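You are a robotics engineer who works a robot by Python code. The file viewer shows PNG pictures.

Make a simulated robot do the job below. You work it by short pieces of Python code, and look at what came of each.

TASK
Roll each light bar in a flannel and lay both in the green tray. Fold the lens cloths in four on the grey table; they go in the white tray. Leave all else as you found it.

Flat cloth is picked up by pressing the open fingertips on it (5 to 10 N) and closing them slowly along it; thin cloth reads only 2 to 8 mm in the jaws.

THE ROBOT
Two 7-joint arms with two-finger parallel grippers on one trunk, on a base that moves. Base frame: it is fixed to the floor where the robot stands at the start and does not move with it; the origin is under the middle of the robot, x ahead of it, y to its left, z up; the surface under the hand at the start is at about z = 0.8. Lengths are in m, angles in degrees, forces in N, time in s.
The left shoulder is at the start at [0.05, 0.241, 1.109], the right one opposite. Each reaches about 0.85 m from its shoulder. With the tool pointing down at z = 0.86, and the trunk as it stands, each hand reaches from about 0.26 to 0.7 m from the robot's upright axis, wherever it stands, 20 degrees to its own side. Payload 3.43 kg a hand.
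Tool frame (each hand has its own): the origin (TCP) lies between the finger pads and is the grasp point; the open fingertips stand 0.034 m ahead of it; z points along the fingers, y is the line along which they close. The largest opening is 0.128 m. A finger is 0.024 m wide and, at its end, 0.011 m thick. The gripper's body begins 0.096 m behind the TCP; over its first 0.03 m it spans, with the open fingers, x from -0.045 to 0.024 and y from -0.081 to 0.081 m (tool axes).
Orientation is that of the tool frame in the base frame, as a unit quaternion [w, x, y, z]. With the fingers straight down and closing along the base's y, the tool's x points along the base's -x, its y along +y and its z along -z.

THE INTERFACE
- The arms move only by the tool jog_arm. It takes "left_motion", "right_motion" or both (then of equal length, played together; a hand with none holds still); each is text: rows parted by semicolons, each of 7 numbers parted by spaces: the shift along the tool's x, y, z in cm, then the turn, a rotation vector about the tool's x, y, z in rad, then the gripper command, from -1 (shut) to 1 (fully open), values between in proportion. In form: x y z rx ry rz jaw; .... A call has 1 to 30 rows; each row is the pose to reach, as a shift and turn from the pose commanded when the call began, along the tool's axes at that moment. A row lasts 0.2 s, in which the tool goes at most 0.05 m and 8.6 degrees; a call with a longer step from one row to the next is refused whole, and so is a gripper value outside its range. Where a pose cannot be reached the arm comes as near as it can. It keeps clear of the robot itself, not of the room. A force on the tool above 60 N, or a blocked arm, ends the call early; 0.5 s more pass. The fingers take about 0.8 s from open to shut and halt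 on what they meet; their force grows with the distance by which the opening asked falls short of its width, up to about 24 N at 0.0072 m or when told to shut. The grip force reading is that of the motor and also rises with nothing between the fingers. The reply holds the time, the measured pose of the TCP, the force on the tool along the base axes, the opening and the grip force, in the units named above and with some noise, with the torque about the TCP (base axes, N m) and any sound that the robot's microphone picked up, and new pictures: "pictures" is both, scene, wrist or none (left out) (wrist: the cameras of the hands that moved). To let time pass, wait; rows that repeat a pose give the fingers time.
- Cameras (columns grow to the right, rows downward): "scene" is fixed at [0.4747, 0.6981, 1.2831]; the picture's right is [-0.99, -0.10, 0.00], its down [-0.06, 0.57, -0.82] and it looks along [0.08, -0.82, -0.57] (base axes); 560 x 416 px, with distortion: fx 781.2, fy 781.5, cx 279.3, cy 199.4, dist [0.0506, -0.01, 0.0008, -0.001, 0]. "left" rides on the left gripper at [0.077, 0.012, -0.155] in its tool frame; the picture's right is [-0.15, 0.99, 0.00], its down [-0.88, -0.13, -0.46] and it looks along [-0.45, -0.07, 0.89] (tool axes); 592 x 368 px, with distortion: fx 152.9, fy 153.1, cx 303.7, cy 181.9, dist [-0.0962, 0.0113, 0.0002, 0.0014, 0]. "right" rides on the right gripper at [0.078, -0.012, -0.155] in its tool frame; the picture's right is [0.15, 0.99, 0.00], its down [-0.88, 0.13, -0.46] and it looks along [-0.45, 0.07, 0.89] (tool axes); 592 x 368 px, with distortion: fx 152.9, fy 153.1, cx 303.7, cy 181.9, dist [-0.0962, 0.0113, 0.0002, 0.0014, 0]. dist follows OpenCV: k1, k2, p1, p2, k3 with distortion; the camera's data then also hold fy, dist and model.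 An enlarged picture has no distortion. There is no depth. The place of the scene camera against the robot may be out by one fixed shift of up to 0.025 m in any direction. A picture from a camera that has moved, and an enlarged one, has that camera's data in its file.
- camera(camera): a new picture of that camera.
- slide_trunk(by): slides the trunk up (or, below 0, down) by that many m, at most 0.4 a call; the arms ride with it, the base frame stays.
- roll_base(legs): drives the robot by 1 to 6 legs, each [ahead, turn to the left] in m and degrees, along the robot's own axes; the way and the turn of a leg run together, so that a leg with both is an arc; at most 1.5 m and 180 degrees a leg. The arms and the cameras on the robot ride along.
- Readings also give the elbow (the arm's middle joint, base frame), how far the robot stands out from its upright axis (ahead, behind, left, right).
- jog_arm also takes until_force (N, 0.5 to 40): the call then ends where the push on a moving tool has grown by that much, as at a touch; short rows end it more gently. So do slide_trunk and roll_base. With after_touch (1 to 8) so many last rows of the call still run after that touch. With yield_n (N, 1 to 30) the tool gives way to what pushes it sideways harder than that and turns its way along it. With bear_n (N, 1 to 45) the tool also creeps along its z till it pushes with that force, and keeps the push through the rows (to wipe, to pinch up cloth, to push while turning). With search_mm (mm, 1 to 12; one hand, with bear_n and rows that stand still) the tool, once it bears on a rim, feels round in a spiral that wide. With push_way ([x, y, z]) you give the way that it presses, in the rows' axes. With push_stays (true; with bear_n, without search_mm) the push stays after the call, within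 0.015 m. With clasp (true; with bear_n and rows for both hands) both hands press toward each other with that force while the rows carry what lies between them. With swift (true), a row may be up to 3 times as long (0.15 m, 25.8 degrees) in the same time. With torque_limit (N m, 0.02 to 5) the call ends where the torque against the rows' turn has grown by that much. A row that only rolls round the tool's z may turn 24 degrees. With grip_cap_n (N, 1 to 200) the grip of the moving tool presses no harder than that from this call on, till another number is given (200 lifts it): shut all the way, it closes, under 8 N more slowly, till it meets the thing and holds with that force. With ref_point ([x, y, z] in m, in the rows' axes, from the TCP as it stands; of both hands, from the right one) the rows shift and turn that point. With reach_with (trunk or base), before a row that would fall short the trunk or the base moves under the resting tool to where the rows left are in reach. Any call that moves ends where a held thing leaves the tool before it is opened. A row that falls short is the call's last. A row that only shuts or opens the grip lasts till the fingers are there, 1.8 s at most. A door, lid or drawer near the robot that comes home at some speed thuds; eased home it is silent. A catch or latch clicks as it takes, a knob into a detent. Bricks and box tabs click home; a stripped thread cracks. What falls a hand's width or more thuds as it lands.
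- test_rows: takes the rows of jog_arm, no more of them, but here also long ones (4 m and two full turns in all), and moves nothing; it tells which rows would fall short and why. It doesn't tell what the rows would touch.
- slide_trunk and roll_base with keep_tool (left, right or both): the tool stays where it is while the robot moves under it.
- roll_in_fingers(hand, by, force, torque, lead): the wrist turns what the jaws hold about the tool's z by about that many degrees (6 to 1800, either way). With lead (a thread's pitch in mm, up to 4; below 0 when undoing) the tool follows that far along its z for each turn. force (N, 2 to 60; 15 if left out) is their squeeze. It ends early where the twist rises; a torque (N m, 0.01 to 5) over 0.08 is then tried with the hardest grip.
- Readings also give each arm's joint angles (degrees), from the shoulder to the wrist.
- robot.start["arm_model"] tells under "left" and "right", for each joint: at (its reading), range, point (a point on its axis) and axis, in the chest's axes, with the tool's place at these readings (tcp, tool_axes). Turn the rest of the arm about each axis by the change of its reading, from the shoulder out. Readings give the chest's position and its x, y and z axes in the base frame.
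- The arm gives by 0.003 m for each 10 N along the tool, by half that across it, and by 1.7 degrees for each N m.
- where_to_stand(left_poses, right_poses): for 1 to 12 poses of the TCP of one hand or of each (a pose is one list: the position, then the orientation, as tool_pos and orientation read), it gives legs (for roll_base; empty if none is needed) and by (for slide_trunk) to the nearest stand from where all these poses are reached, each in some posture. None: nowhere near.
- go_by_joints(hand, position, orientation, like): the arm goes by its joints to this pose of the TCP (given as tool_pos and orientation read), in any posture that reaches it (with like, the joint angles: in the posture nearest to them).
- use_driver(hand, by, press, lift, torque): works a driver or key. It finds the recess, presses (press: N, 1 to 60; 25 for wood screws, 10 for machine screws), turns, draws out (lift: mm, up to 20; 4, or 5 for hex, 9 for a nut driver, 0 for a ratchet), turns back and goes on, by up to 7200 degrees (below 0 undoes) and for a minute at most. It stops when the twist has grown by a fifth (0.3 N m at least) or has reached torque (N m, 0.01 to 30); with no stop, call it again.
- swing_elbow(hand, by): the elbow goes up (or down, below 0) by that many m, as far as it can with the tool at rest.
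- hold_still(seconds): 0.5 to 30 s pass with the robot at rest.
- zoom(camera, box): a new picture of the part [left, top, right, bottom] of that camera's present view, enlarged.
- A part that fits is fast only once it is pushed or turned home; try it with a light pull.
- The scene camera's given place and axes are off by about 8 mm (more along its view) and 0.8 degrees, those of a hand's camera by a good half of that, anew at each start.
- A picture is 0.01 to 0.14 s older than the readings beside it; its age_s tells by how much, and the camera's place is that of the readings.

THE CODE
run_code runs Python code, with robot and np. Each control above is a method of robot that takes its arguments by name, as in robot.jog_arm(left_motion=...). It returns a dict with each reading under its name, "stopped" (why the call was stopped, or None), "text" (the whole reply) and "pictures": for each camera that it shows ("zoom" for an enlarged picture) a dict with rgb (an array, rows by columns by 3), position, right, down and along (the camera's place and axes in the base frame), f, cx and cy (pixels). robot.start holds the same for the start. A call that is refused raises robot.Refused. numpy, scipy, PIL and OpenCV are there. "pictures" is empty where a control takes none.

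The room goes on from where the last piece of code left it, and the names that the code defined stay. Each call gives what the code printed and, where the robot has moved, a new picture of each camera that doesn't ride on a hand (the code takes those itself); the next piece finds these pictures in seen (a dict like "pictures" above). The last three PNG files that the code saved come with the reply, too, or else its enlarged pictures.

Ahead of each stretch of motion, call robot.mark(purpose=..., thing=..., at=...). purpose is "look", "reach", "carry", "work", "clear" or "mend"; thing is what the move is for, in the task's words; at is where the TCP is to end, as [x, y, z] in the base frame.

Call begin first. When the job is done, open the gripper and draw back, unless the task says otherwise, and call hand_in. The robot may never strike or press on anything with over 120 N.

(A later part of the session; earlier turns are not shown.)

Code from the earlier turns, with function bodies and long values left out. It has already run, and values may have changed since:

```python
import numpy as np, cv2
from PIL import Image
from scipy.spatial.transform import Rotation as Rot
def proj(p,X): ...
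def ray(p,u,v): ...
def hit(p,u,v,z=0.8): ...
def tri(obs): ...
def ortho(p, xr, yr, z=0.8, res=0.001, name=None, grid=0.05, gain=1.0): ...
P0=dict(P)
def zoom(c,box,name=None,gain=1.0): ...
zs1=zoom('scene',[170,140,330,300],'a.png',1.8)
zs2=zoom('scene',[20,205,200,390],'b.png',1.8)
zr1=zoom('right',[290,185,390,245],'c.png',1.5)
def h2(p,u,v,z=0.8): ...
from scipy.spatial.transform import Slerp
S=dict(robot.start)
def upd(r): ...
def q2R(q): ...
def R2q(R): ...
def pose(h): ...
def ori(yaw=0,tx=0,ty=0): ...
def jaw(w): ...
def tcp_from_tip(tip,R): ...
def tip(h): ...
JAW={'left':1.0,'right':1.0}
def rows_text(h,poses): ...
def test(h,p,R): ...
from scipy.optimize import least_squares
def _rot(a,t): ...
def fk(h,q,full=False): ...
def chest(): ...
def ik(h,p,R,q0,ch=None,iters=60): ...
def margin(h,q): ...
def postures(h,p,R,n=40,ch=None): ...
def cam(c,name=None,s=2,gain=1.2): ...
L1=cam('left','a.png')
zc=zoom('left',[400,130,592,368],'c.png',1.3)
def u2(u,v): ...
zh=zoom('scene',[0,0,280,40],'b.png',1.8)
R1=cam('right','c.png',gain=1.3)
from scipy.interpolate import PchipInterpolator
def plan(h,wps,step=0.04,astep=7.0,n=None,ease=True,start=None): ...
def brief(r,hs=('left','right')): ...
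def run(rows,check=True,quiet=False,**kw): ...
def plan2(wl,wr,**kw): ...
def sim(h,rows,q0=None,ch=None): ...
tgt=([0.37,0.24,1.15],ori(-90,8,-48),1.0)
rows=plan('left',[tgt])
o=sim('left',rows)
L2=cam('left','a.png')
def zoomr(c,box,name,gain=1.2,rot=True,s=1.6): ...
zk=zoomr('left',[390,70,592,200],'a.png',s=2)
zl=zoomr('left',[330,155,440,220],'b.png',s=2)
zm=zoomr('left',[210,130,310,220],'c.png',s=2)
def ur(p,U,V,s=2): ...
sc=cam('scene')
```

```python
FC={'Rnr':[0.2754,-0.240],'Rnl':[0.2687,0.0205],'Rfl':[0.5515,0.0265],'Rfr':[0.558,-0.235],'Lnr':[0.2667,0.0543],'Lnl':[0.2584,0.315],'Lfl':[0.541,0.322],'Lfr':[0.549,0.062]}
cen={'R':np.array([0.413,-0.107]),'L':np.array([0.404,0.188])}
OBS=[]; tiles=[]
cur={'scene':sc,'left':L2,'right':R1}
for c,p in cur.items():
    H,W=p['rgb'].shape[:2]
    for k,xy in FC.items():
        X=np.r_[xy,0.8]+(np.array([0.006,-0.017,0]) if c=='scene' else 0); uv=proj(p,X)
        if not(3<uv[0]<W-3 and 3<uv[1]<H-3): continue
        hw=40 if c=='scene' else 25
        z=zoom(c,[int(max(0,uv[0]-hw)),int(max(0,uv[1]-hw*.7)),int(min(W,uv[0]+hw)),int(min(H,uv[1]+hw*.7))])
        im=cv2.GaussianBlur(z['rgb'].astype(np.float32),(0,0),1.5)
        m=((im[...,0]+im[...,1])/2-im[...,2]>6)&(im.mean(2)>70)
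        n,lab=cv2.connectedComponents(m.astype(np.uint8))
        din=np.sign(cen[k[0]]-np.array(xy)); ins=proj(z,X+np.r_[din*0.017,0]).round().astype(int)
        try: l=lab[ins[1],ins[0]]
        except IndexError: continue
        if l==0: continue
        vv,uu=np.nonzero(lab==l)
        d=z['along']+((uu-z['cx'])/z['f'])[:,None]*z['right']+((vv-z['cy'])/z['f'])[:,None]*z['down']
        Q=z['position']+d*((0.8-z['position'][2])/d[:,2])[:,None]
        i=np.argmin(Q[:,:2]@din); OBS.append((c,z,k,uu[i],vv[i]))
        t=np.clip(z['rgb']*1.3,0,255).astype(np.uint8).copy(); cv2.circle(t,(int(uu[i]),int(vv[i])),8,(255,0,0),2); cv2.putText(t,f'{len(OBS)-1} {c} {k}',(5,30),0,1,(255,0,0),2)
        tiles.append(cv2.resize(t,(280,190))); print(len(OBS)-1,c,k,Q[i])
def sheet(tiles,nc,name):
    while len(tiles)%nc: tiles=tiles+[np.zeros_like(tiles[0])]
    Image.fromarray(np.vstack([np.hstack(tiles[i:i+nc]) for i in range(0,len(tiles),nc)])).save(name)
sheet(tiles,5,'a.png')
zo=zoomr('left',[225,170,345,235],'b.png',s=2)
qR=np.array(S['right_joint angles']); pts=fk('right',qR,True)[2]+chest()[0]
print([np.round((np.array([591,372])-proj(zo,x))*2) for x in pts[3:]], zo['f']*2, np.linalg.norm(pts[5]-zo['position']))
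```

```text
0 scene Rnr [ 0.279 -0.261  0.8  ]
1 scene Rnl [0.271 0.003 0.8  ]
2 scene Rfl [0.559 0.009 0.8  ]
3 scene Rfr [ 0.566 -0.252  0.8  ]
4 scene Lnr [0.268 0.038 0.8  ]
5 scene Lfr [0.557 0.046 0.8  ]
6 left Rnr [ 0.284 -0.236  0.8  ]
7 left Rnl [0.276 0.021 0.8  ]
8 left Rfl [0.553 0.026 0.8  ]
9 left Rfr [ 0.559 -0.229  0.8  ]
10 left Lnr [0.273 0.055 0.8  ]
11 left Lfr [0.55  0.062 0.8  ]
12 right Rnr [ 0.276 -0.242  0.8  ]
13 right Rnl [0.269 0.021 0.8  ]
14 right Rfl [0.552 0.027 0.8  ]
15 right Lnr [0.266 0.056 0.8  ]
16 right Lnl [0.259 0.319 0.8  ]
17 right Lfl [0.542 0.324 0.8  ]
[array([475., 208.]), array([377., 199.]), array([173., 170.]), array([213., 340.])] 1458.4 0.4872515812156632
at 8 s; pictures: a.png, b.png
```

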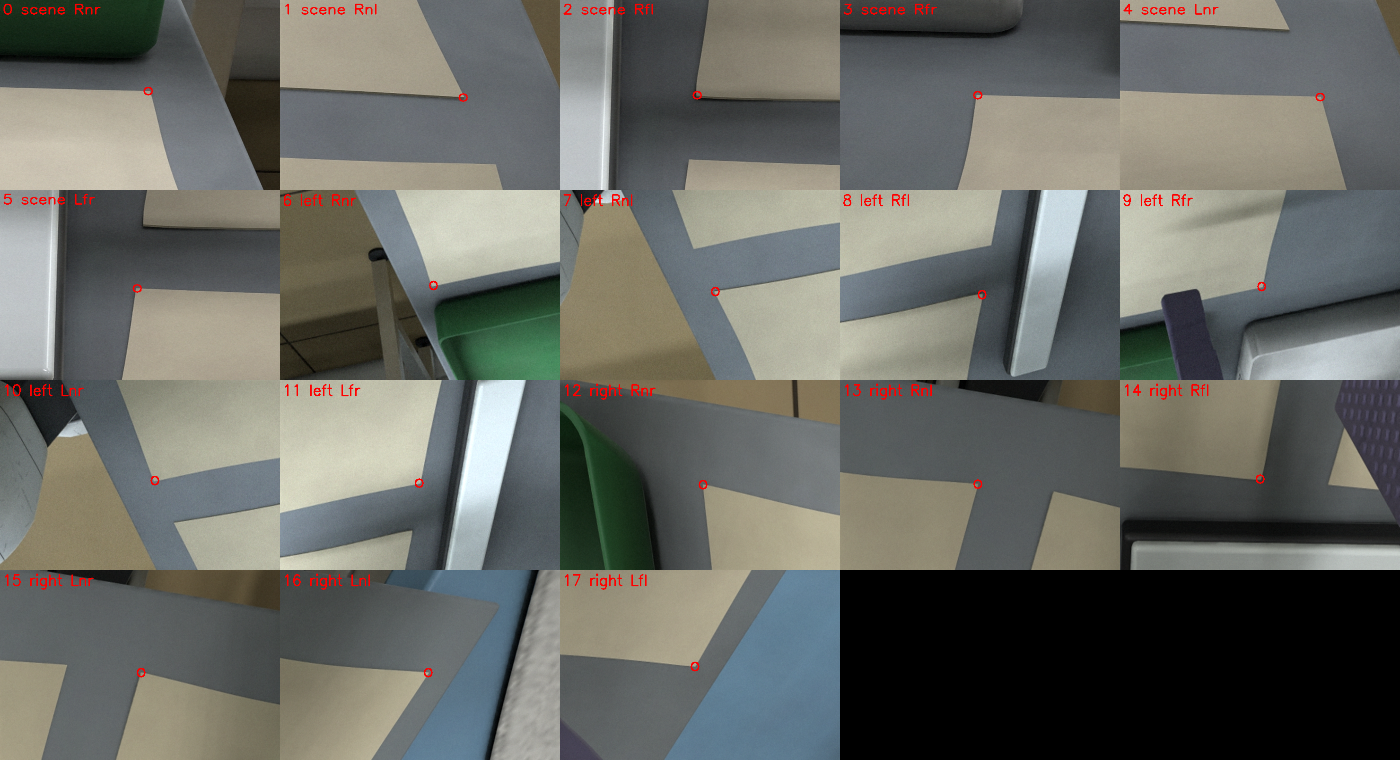

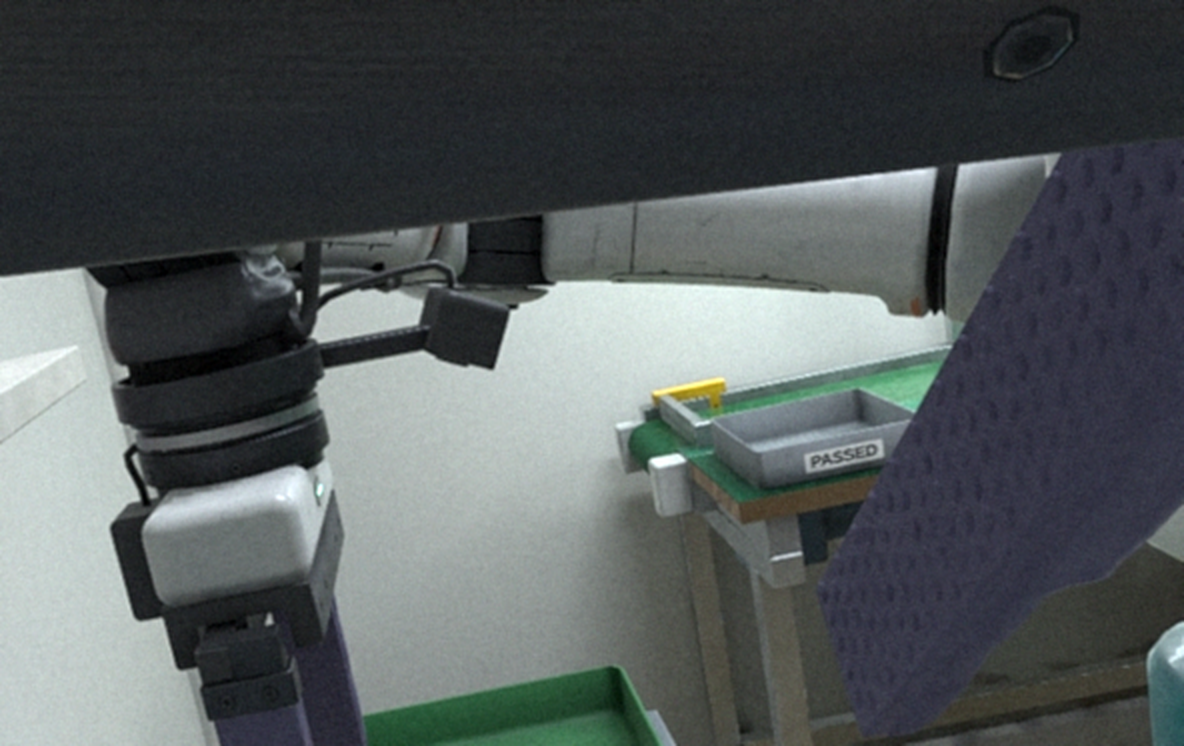

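```python
CAL={c:np.zeros(6) for c in('scene','left','right')}
def corr(c,p,d=None):
    if p.get('corrected'): return p
    d=CAL[c] if d is None else d
    M=np.c_[p['right'],p['down'],p['along']]; U,_,Vt=np.linalg.svd(M); M=U@Vt
    M2=M@Rot.from_rotvec(d[3:]).as_matrix(); q=dict(p)
    q.update(position=p['position']+M@d[:3],right=M2[:,0],down=M2[:,1],along=M2[:,2],corrected=True); return q
OB=[(c,z,k,u,v,0.0012*z['f']) for c,z,k,u,v in OBS]
for k,uv in dict(Rnr=(237,286),Rnl=(396,236),Lnr=(421,227),Lnl=(660,172),Lfl=(681,403),Lfr=(503,429)).items(): OB.append(('left',P0['left'],k,*u2(*uv),0.7))
OB.append(('left',L1,'Lfl',*u2(708,323),1.2))
keys=list(FC)
def res(x):
    d={c:x[6*i:6*i+6] for i,c in enumerate(CAL)}; zt=x[18]; Xs={k:np.r_[x[19+2*i:21+2*i],zt] for i,k in enumerate(keys)}
    r=[(proj(corr(c,z,d[c]),Xs[k])-[u,v])/s for c,z,k,u,v,s in OB]
    r+=[d['scene']/np.r_[[0.014]*3,[0.009]*3],d['left']/np.r_[[0.003]*3,[0.005]*3],d['right']/np.r_[[0.003]*3,[0.005]*3],[(zt-0.801)/0.004]]
    return np.concatenate(r)
x0=np.r_[np.zeros(18),0.801,np.concatenate([FC[k] for k in keys])]
so=least_squares(res,x0); x=so.x
np.set_printoptions(precision=4)
for i,c in enumerate(CAL): CAL[c]=x[6*i:6*i+6]; print(c,CAL[c][:3],np.degrees(CAL[c][3:]))
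print('z',x[18],'rms',np.sqrt(np.mean(so.fun**2)))
FCc={k:x[19+2*i:21+2*i] for i,k in enumerate(keys)}; print(FCc)
a=corr('scene',zs1); b=corr('scene',zs2); c=corr('right',zr1)
print('bar1',hit(a,167,367),hit(a,263,367),hit(c,108,116),hit(c,425,121),'white',[hit(a,*uv,0.82) for uv in[(175,282),(258,282),(193,39),(263,39)]],hit(c,118,197,.82))
print('bar2',hit(b,142,370),hit(b,230,384),hit(b,398,55),hit(b,327,25,.814))
print('shelf',tri([(corr('left',zk),*ur(zk,782,498)),(corr('left',zc),386,186),(corr('scene',zh),416,31)]),tri([(corr('left',zk),*ur(zk,733,423)),(corr('left',zc),462,222)]))
s2=corr('scene',sc); r2=corr('right',P0['right'])
print('green rim',tri([(s2,*u2(1010,122)),(r2,*u2(398,72))]), tri([(s2,*u2(678,118)),(r2,*u2(420,325))]))
print('green rim far',hit(r2,*u2(190,304),0.835),hit(r2,*u2(0,3),0.835),'bottom',hit(s2,*u2(1002,174)),hit(s2,*u2(678,168)))
print('white',hit(s2,*u2(254,136)),hit(s2,*u2(598,142)),[hit(s2,*u2(*uv),0.835) for uv in[(250,86),(598,92)]],hit(r2,*u2(232,356),0.835))
```

```text
scene [0.0068 0.0109 0.0118] [ 0.2955 -0.0507  0.0116]
left [-0.0007  0.0043 -0.0017] [-0.1136 -0.055  -0.1268]
right [-0.0012  0.0002  0.0029] [-0.0875  0.0911 -0.0912]
z 0.8030971422939602 rms 0.39893972172544007
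{'Rnr': array([ 0.28  , -0.2402]), 'Rnl': array([0.2723, 0.0186]), 'Rfl': array([0.5507, 0.0246]), 'Rfr': array([ 0.5574, -0.2321]), 'Lnr': array([0.2696, 0.053 ]), 'Lnl': array([0.2618, 0.3111]), 'Lfl': array([0.5407, 0.3178]), 'Lfr': array([0.5481, 0.0605])}
bar1 [0.5917 0.1543 0.8   ] [0.5578 0.1508 0.8   ] [ 0.5859 -0.0397  0.8   ] [0.5671 0.1048 0.8   ] white [array([0.5919, 0.1309, 0.82  ]), array([0.5623, 0.1279, 0.82  ]), array([ 0.614 , -0.0361,  0.82  ]), array([ 0.5842, -0.0392,  0.82  ])] [ 0.6153 -0.0308  0.82  ]
bar2 [0.6977 0.2741 0.8   ] [0.6643 0.2774 0.8   ] [0.649 0.079 0.8  ] [0.68   0.0787 0.814 ]
shelf (array([0.5491, 0.2887, 1.1197]), [array([-1. ,  1.6]), array([-3.1, -2.6]), array([-1.2, -2.4])]) (array([0.5567, 0.2849, 1.1364]), [array([ 0.3, -0.3]), array([0.1, 0.4])])
green rim (array([ 0.2762, -0.263 ,  0.8456]), [array([ 0.3, -0. ]), array([0. , 0.3])]) (array([ 0.4886, -0.2643,  0.8384]), [array([0.2, 0.2]), array([-0.1,  0.2])])
green rim far [ 0.5005 -0.5633  0.835 ] [ 0.2816 -0.5449  0.835 ] bottom [ 0.272  -0.2815  0.8   ] [ 0.4875 -0.2695  0.8   ]
white [ 0.7851 -0.2892  0.8   ] [ 0.5446 -0.3048  0.8   ] [array([ 0.7852, -0.2944,  0.835 ]), array([ 0.5455, -0.3097,  0.835 ])] [ 0.5645 -0.533   0.835 ]
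at 8 s; pictures: none, as the robot has not moved
```

```python
zmc=corr('left',zm); L0c=corr('left',P0['left'])
for uv in [(303,20),(85,65)]: print(tri([(zmc,*ur(zm,862,547)),(L0c,*u2(*uv))]))
for UV in [(846,385),(852,480),(862,590),(900,660),(985,745)]:
    d=ray(zmc,*ur(zm,*UV)); o=zmc['position']; print(UV,[o+d*(Y-o[1])/d[1] for Y in(0.08,0,-0.08)])
for uv in [(180,97),(280,72),(380,20),(60,60)]:
    print(uv,[hit(L0c,*u2(*uv),z) for z in(0.8,0.88,0.95)])
```

```text
(array([0.2604, 0.2119, 1.0872]), [array([-20.6,  12.2]), array([17. , 31.4])])
(array([ 0.13  , -0.0926,  0.8998]), [array([ 1.1, -0. ]), array([-0.8, -1.1])])
(846, 385) [array([0.2091, 0.08  , 1.056 ]), array([0.173 , 0.    , 1.0204]), array([ 0.1369, -0.08  ,  0.9847])]
(852, 480) [array([0.2092, 0.08  , 1.0263]), array([0.1732, 0.    , 0.9833]), array([ 0.1371, -0.08  ,  0.9403])]
(862, 590) [array([0.2085, 0.08  , 0.9898]), array([0.1723, 0.    , 0.9379]), array([ 0.136, -0.08 ,  0.886])]
(900, 660) [array([0.1987, 0.08  , 0.9638]), array([0.16  , 0.    , 0.9055]), array([ 0.1213, -0.08  ,  0.8472])]
(985, 745) [array([0.1744, 0.08  , 0.9285]), array([0.1298, 0.    , 0.8616]), array([ 0.0852, -0.08  ,  0.7946])]
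(180, 97) [array([ 0.0924, -0.1691,  0.8   ]), array([ 0.1379, -0.0718,  0.88  ]), array([0.1777, 0.0134, 0.95  ])]
(280, 72) [array([ 0.096 , -0.0484,  0.8   ]), array([0.1406, 0.0213, 0.88  ]), array([0.1797, 0.0823, 0.95  ])]
(380, 20) [array([0.0839, 0.0717, 0.8   ]), array([0.1313, 0.1139, 0.88  ]), array([0.1728, 0.1508, 0.95  ])]
(60, 60) [array([ 0.0638, -0.2488,  0.8   ]), array([ 0.1158, -0.1332,  0.88  ]), array([ 0.1613, -0.0321,  0.95  ])]
at 8 s; pictures: none, as the robot has not moved
```

```python
ZT=0.802
SH=(np.array([0.549,-0.44,1.118]),np.array([0.83,0.289,1.139]))
BR=(np.array([0.59,0.255,1.09]),np.array([0.83,0.285,1.12]))
def dbox(p,B): return np.linalg.norm(np.maximum(0,np.maximum(B[0]-p,p-B[1])))
def spheres(h,p,R,pts):
    out=[(pts[3]+(pts[5]-pts[3])*s,0.048) for s in np.linspace(0,1,8)]+[(pts[5]+(pts[6]-pts[5])*s,0.04) for s in(0.5,1,1.6)]
    sg=1 if h=='left' else -1
    out+=[(p+R.apply([-0.008,y,z]),0.035) for y in(-0.05,0,0.05) for z in(-0.115,)]+[(p+R.apply([0.083,0.012*sg,-0.168]),0.025)]
    return out
def clear(h,rows,q0=None,ch=None,shift=(0,0,0)):
    o=sim(h,rows,q0,ch); d=[]
    for (p,R,j),(q,ok,pts) in zip(rows,o):
        d.append(min(min(dbox(c+shift,SH),dbox(c+shift,BR))-r for c,r in spheres(h,np.asarray(p),R,pts)))
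    print(h,'rows',len(rows),'ik',all(x[1] for x in o),'shelf clearance %.3f at row %d'%(min(d),int(np.argmin(d))),'min margin %.0f'%min(margin(h,x[0]) for x in o),'q end',np.round(o[-1][0]),'elbow',np.round(o[-1][2][3],3))
    return o
def Rz(a): return Rot.from_euler('z',a,degrees=True)
def T(tp,R,w): return (tcp_from_tip(tp,R),R,jaw(w))
RbL=Rz(-4.4)*ori(-90,0,-40); RbR=Rz(7.7)*ori(-90,0,40)
b2=np.array([0.673,0.179]); b1=np.array([0.589,0.061])
wl=[T([0.46,0.20,0.93],ori(-92,0,-42),0.08),T([b2[0]-0.065,b2[1]+0.015,0.85],RbL,0.066)]
wr=[T([0.45,0.0,0.865],Rz(4)*ori(-75,0,34),0.08),T([b1[0]-0.06,b1[1]-0.015,0.848],RbR,0.066)]
rows=plan2(wl,wr)
oL=clear('left',rows['left']); oR=clear('right',rows['right'])
clear('left',rows['left'][-1:],oL[-1][0],shift=(0.06,0,0)); clear('right',rows['right'][-1:],oR[-1][0],shift=(0.06,0,0))
print(robot.test_rows(**{h+'_motion':rows_text(h,v) for h,v in rows.items()})['text'])
```

```text
left rows 17 ik True shelf clearance 0.040 at row 14 min margin 19 q end [  91.   31. -109.   40.  145.  -80.  -95.] elbow [0.325 0.384 1.108]
right rows 17 ik True shelf clearance 0.011 at row 15 min margin 18 q end [ 80.  22. -83.  72. -68.  65. -56.] elbow [ 0.34  -0.339  1.059]
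left rows 1 ik True shelf clearance 0.040 at row 0 min margin 19 q end [  91.   31. -109.   40.  145.  -80.  -95.] elbow [0.325 0.384 1.108]
right rows 1 ik True shelf clearance 0.014 at row 0 min margin 45 q end [ 80.  22. -83.  72. -68.  65. -56.] elbow [ 0.34  -0.339  1.059]
every row is in reach
at 8 s; pictures: scene
```

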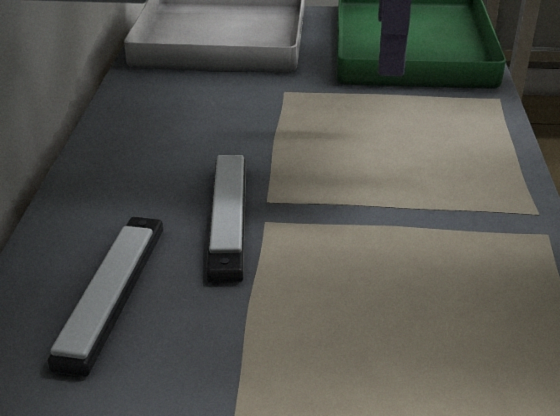

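```python
RbR=Rz(7.7)*ori(-90,0,45)
wr=[T([0.45,0.0,0.865],Rz(4)*ori(-75,0,38),0.08),T([b1[0]-0.06,b1[1]-0.015,0.845],RbR,0.066)]
rows=plan2(wl,wr)
oR=clear('right',rows['right']); clear('right',rows['right'][-1:],oR[-1][0],shift=(0.06,0,0))
robot.mark(purpose='reach',thing='light bars',at=wl[-1][0].tolist())
r=run(rows); print(S['left_elbow'],S['right_elbow'])
_cam=cam
def cam(c,name=None,s=2,gain=1.2): return corr(c,_cam(c,name,s,gain))
_zoom=zoom
def zoom(c,box,name=None,gain=1.0): return corr(c,_zoom(c,box,name,gain))
L3=cam('left','a.png'); R3=cam('right','b.png')
```

```text
right rows 17 ik True shelf clearance 0.028 at row 14 min margin 18 q end [ 77.  24. -82.  71. -64.  63. -61.] elbow [ 0.335 -0.348  1.046]
right rows 1 ik True shelf clearance 0.031 at row 0 min margin 47 q end [ 77.  24. -82.  71. -64.  63. -61.] elbow [ 0.335 -0.348  1.046]
t 12.9 stopped: None
  left tcp [0.6109 0.2148 0.876 ] tip [0.6092 0.1929 0.85  ] F [1.8, -0.6, 1.5] w 0.067 g 0.1 q [88.9, 30.9, -103.2, 38.6, 141.1, -81.2, -94.4]
  right tcp [0.5319 0.0219 0.8687] tip [0.5285 0.0458 0.8447] F [-2.2, -1.3, 1.2] w 0.0649 g 0.1 q [76.6, 23.7, -81.7, 70.9, -63.8, 62.8, -61.6]
  > left joints allow a turn about the tool's z of: [80.0, -270.0]
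  > right joints allow a turn about the tool's z of: [270.0, -110.0]
[0.326, 0.384, 1.101] [0.334, -0.348, 1.046]
at 13 s; pictures: scene, a.png, b.png
```

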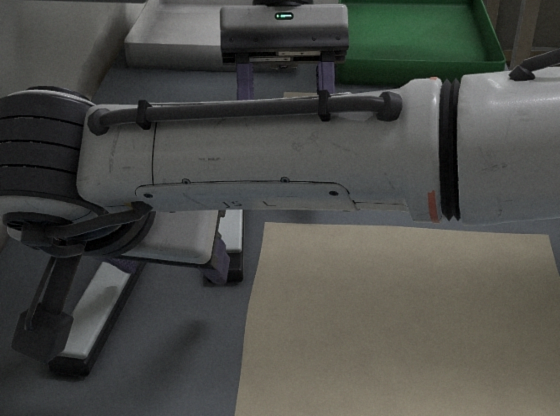

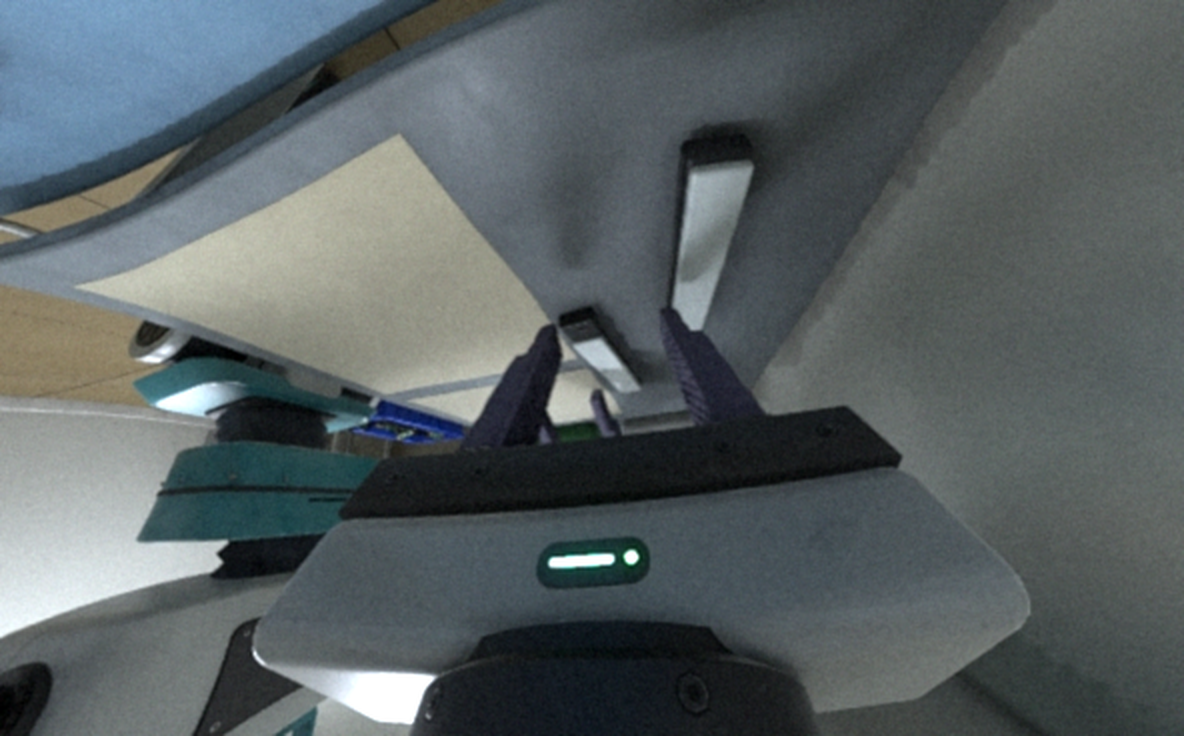

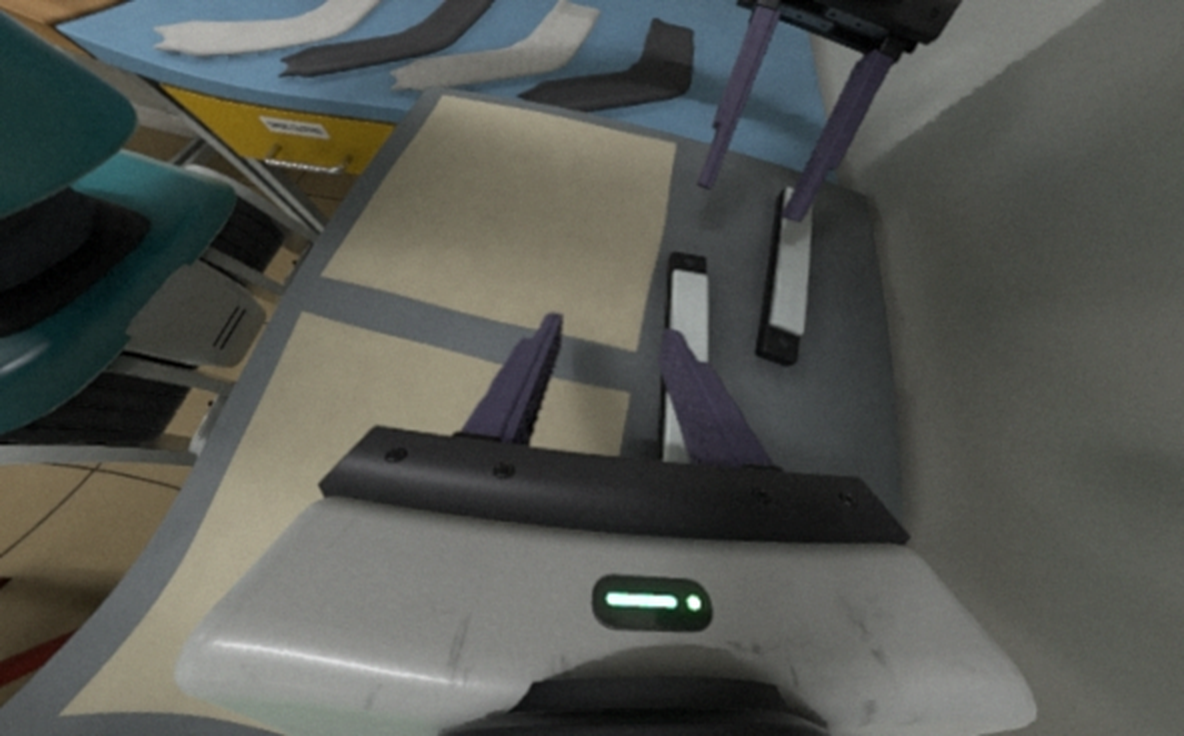

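```python
zy=zoom('right',[70,30,210,100],'a.png',1.5)
zb_=zoom('left',[60,150,260,250],'b.png',1.4)
o1=ortho(corr('left',L3),(0.5,0.76),(-0.08,0.34),z=0.822,res=0.0005,gain=1.3,grid=0.02)
o2=ortho(corr('right',R3),(0.5,0.76),(-0.08,0.34),z=0.822,res=0.0005,gain=1.3,grid=0.02)
Image.fromarray(np.vstack([o1,o2])).save('c.png')
for uv in [(236,192),(222,175),(265,330)]:
    d=ray(R3,*u2(*uv)); o=R3['position']; print(uv,[o+d*(Y-o[1])/d[1] for Y in(0.05,0.1,0.15,0.2)])
```

```text
(236, 192) [array([0.3011, 0.05  , 0.9026]), array([0.1669, 0.1   , 0.8273]), array([0.0328, 0.15  , 0.7521]), array([-0.1013,  0.2   ,  0.6768])]
(222, 175) [array([0.3072, 0.05  , 0.9151]), array([0.1767, 0.1   , 0.8472]), array([0.0462, 0.15  , 0.7794]), array([-0.0843,  0.2   ,  0.7115])]
(265, 330) [array([-0.3036,  0.05  ,  0.3434]), array([-0.7961,  0.1   , -0.0633]), array([-1.2885,  0.15  , -0.4699]), array([-1.781 ,  0.2   , -0.8765])]
at 13 s; pictures: a.png, b.png, c.png
```

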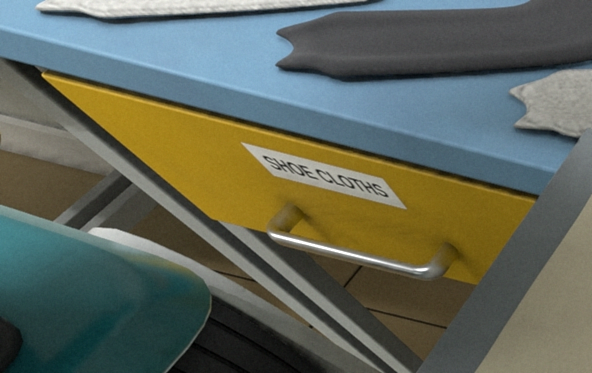

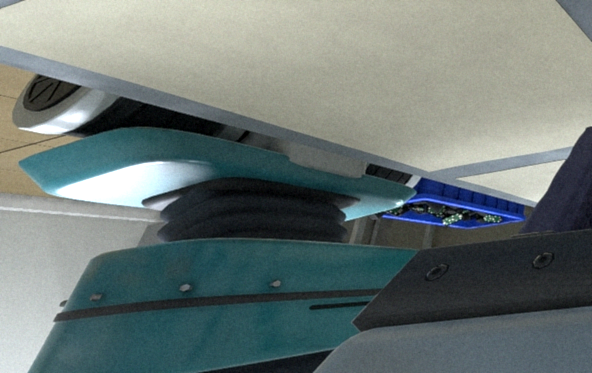

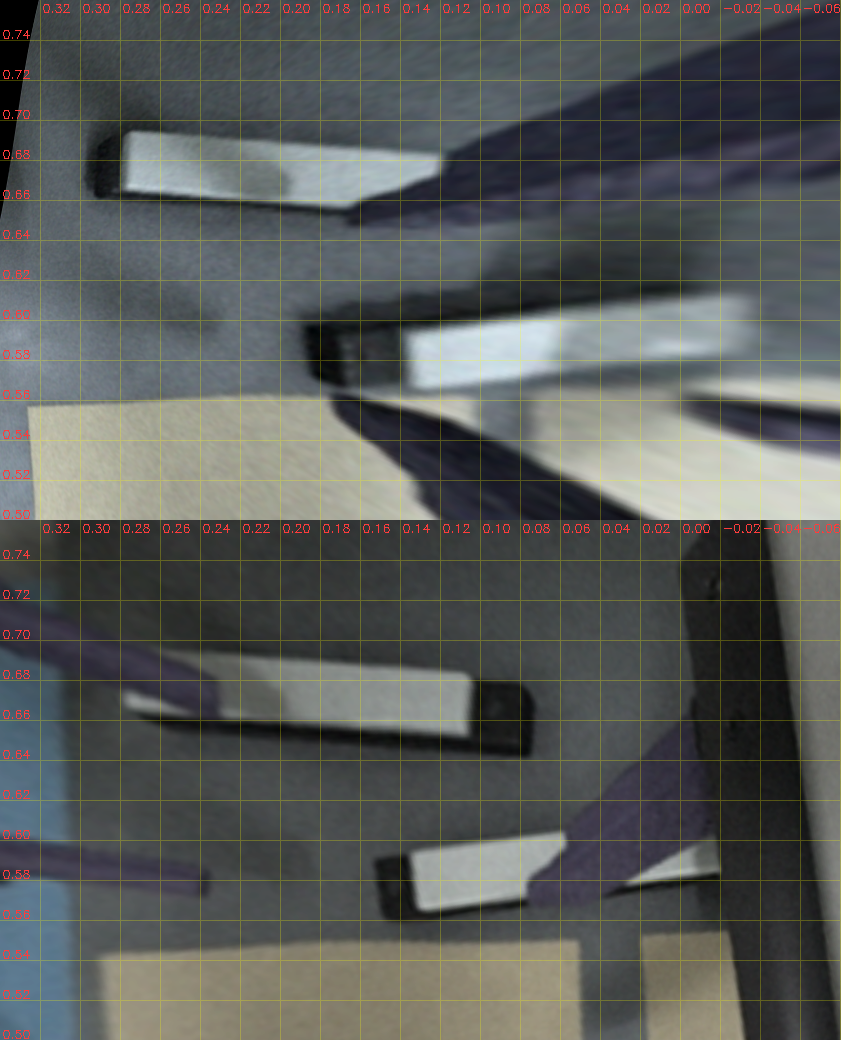

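```python
robot.mark(purpose='reach',thing='light bars',at=[0.671,0.215,0.876])
r=upd(robot.roll_base(legs=[[0.06,0]])); brief(r); print(S['robot x, y, heading'],S['chest position'],S['chest axes'],S['left_elbow'],S['right_elbow'])
L4=cam('left','a.png'); R4=cam('right','b.png')
o1=ortho(L4,(0.5,0.76),(-0.08,0.34),z=0.822,res=0.0005,gain=1.3,grid=0.02)
o2=ortho(R4,(0.5,0.76),(-0.08,0.34),z=0.822,res=0.0005,gain=1.3,grid=0.02)
Image.fromarray(np.vstack([o1,o2])).save('c.png')
```

```text
t 14.1 stopped: None
  left tcp [0.6713 0.2146 0.8756] tip [0.6696 0.1927 0.8496] F [1.4, -0.6, 1.5] w 0.067 g 0.1 q [88.9, 30.9, -103.2, 38.6, 141.1, -81.3, -94.4]
  right tcp [0.5923 0.0219 0.8684] tip [0.5889 0.0458 0.8444] F [-1.1, -0.7, 2.1] w 0.0649 g 0.1 q [76.6, 23.7, -81.7, 70.9, -63.8, 62.8, -61.6]
[0.0593, 0.0001, -0.3] [0.0606, 0.0, 1.1109] [[1.0, 0.0, -0.0004], [0.0, 1.0, 0.0], [0.0004, 0.0, 1.0]] [0.386, 0.384, 1.101] [0.395, -0.348, 1.046]
at 14 s; pictures: scene, a.png, b.png, c.png
```

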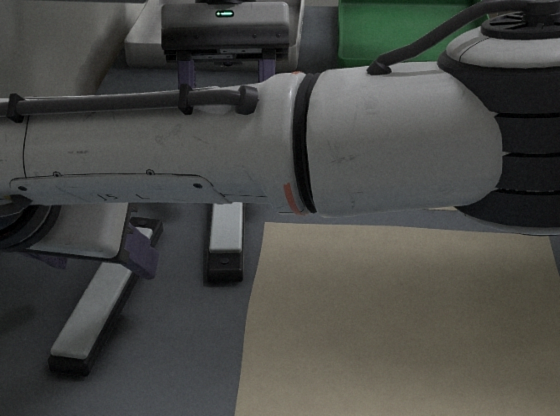

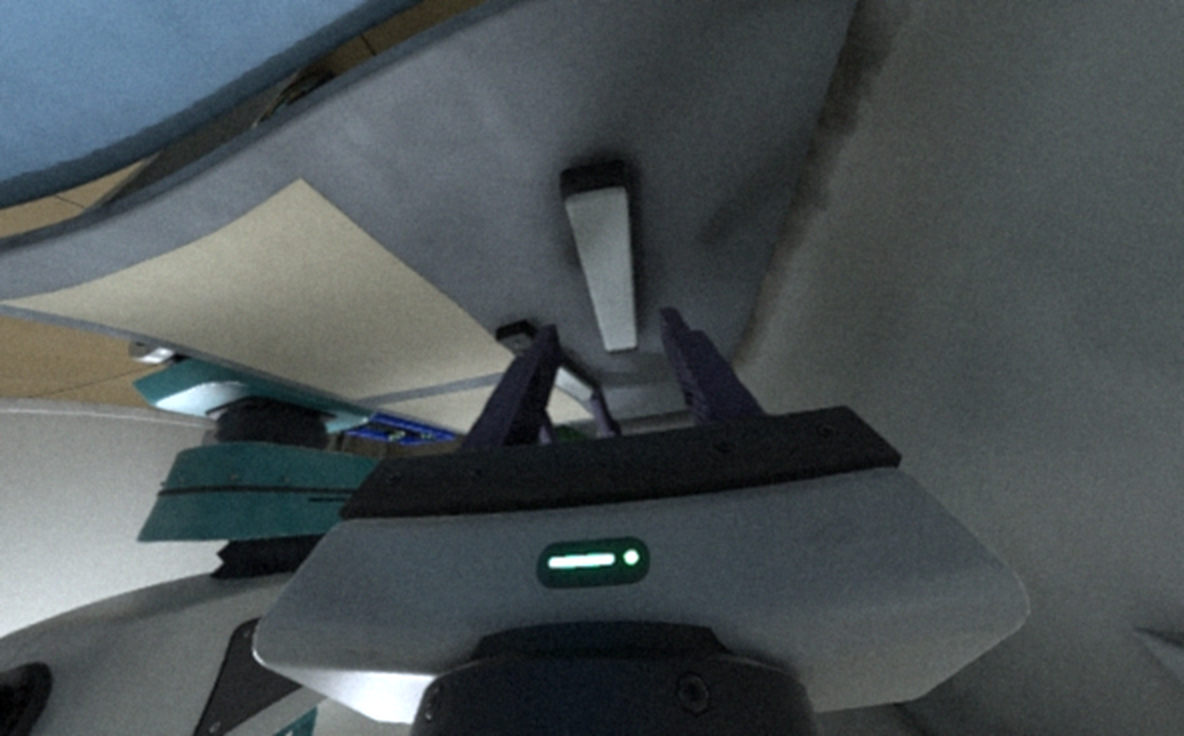

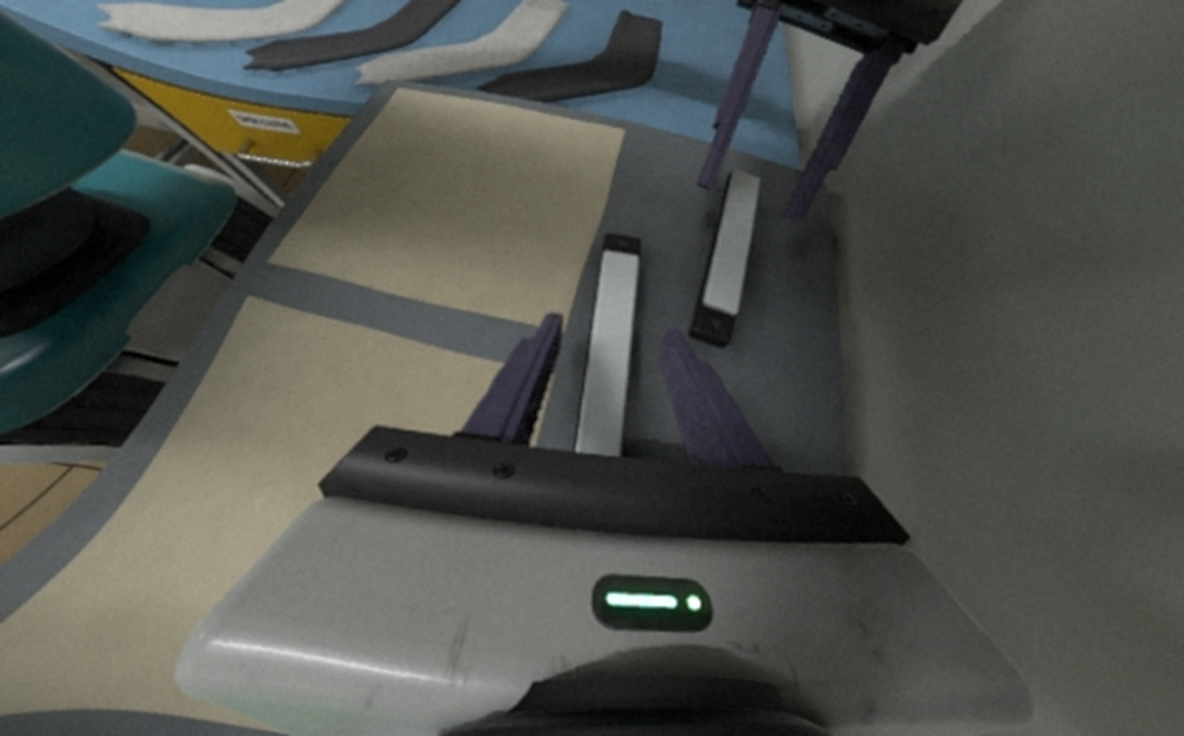

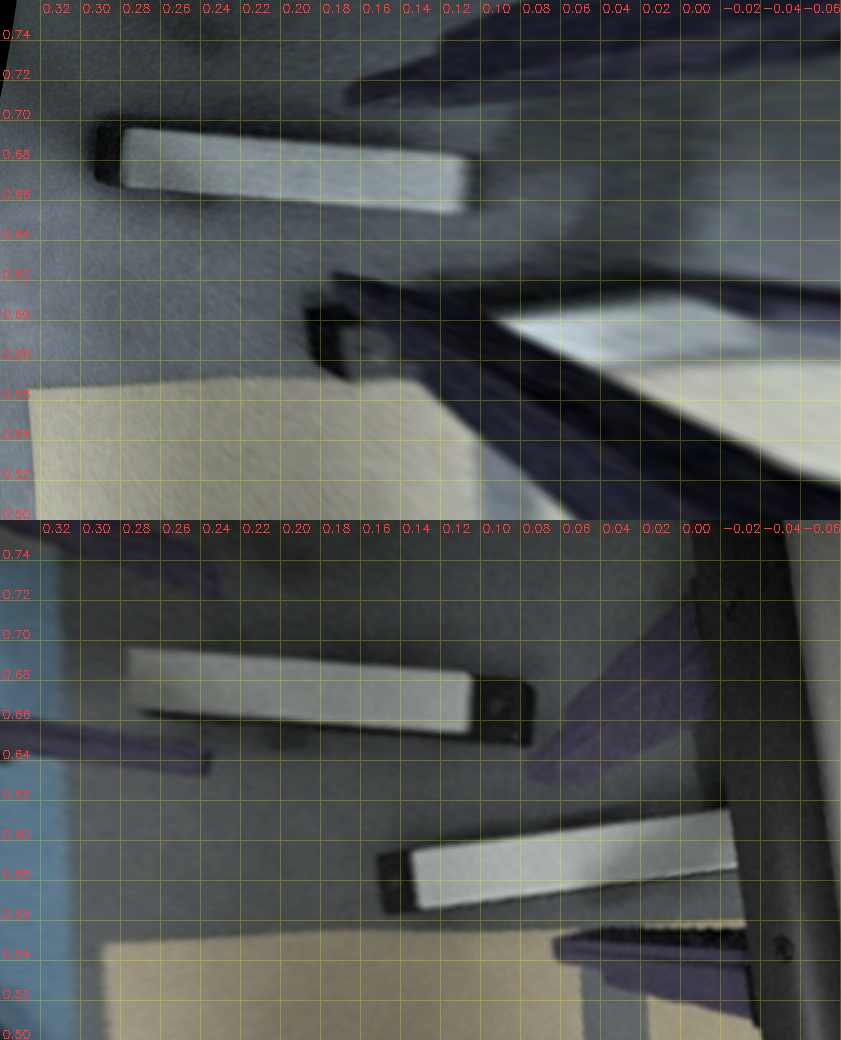

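```python
gl=np.array([0.672,0.178,0.8120]); gr=np.array([0.5888,0.063,0.8125])
rows=plan2([T(gl,RbL,0.062)],[T(gr,RbR,0.060)],step=0.012)
robot.mark(purpose='reach',thing='light bars',at=rows['left'][-1][0].tolist())
r=run(rows,until_force=7)
if not r['stopped']:
    r=run({h:[(*pose(h),-1.0)] for h in('left','right')},grip_cap_n=16)
L5=cam('left','a.png'); R5=cam('right','b.png')
```

```text
t 16.4 stopped: None
  left tcp [0.6734 0.1997 0.8382] tip [0.6717 0.1778 0.8122] F [1.1, -1.3, 1.8] w 0.061 g 0.0 q [84.4, 28.1, -101.8, 35.8, 140.1, -78.8, -96.2]
  right tcp [0.5916 0.0395 0.8367] tip [0.5884 0.0635 0.8128] F [-0.3, -2.2, 3.4] w 0.0589 g 0.1 q [73.7, 20.7, -82.7, 68.3, -65.3, 59.8, -62.7]
  > left joints allow a turn about the tool's z of: [80.0, -270.0]
  > right joints allow a turn about the tool's z of: [270.0, -110.0]
t 18.1 stopped: None
  left tcp [0.6736 0.1999 0.8382] tip [0.6721 0.1781 0.8121] F [1.1, -1.4, 1.1] w 0.0334 g 14.6 q [84.6, 28.5, -101.9, 36.9, 139.7, -78.1, -95.3]
  right tcp [0.5917 0.0394 0.8366] tip [0.5885 0.0634 0.8127] F [-0.1, -1.9, 3.1] w 0.0334 g 14.4 q [73.7, 20.8, -82.7, 68.3, -65.3, 59.8, -62.7]
  > left joints allow a turn about the tool's z of: [80.0, -270.0]
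  > right joints allow a turn about the tool's z of: [270.0, -110.0]
at 18 s; pictures: scene, a.png, b.png
```

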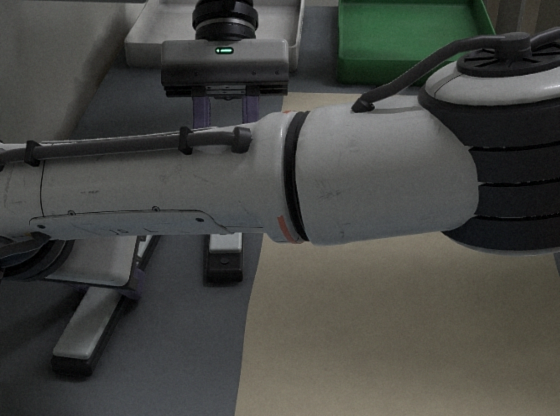

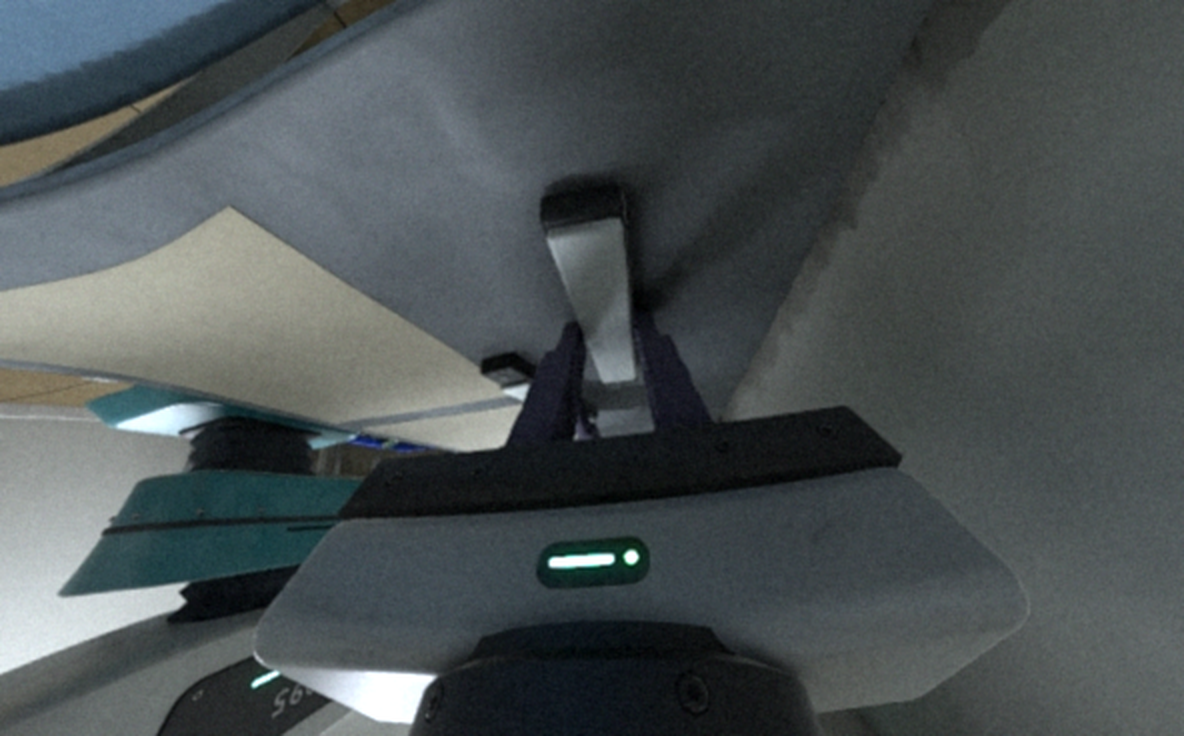

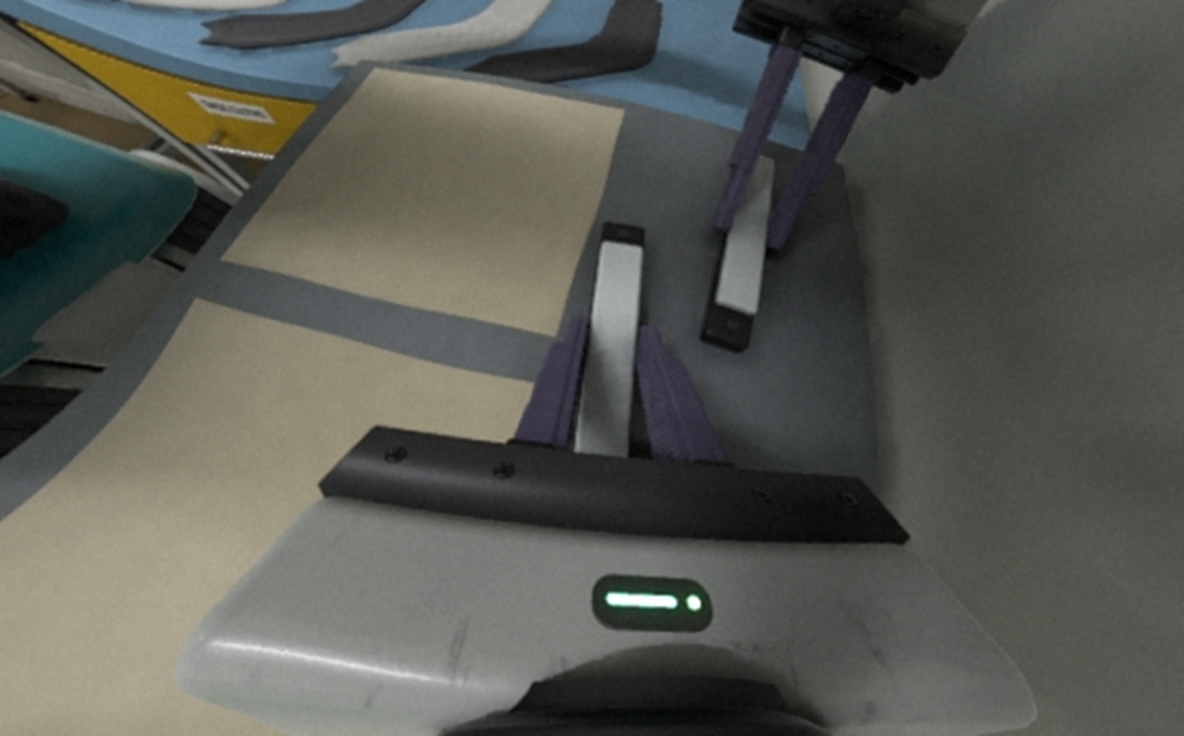

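```python
RpL=Rz(1.7)*ori(-90,0,-40); RpR=Rz(1.6)*ori(-90,0,45)
def TG(tp,R): return (tcp_from_tip(tp,R),R,-1.0)
wl=[TG([0.670,0.178,0.826],RbL),TG([0.64,0.180,0.836],RbL),TG([0.47,0.187,0.838],RpL),TG([0.449,0.188,0.822],RpL)]
wr=[TG([0.587,0.061,0.826],RbR),TG([0.555,0.025,0.834],RbR),TG([0.468,-0.09,0.838],RpR),TG([0.459,-0.103,0.8225],RpR)]
rows=plan2(wl,wr,step=0.022)
clear('left',rows['left']); clear('right',rows['right'])
robot.mark(purpose='carry',thing='light bars',at=rows['left'][-1][0].tolist())
r=run(rows)
L6=cam('left','a.png'); R6=cam('right','b.png')
```

```text
left rows 14 ik True shelf clearance 0.035 at row 2 min margin 24 q end [  95.   74. -112.  115.  122.  -51.  -66.] elbow [0.213 0.534 1.113]
right rows 14 ik True shelf clearance 0.042 at row 4 min margin 31 q end [ 69.  63. -83. 113. -67.  52. -57.] elbow [ 0.259 -0.509  1.057]
t 21.4 stopped: None
  left tcp [0.4483 0.2108 0.8485] tip [0.4487 0.1888 0.8226] F [1.5, -1.0, 1.0] w 0.0334 g 13.7 q [93.2, 74.4, -109.7, 114.0, 121.9, -52.0, -66.1]
  right tcp [ 0.4608 -0.1278  0.8465] tip [ 0.46   -0.1038  0.8224] F [-0.7, 1.1, 0.2] w 0.0334 g 14.3 q [69.0, 62.9, -83.2, 112.3, -66.7, 52.4, -57.2]
  > left joints allow a turn about the tool's z of: [110.0, -250.0]
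  > right joints allow a turn about the tool's z of: [260.0, -120.0]
at 21 s; pictures: scene, a.png, b.png
```

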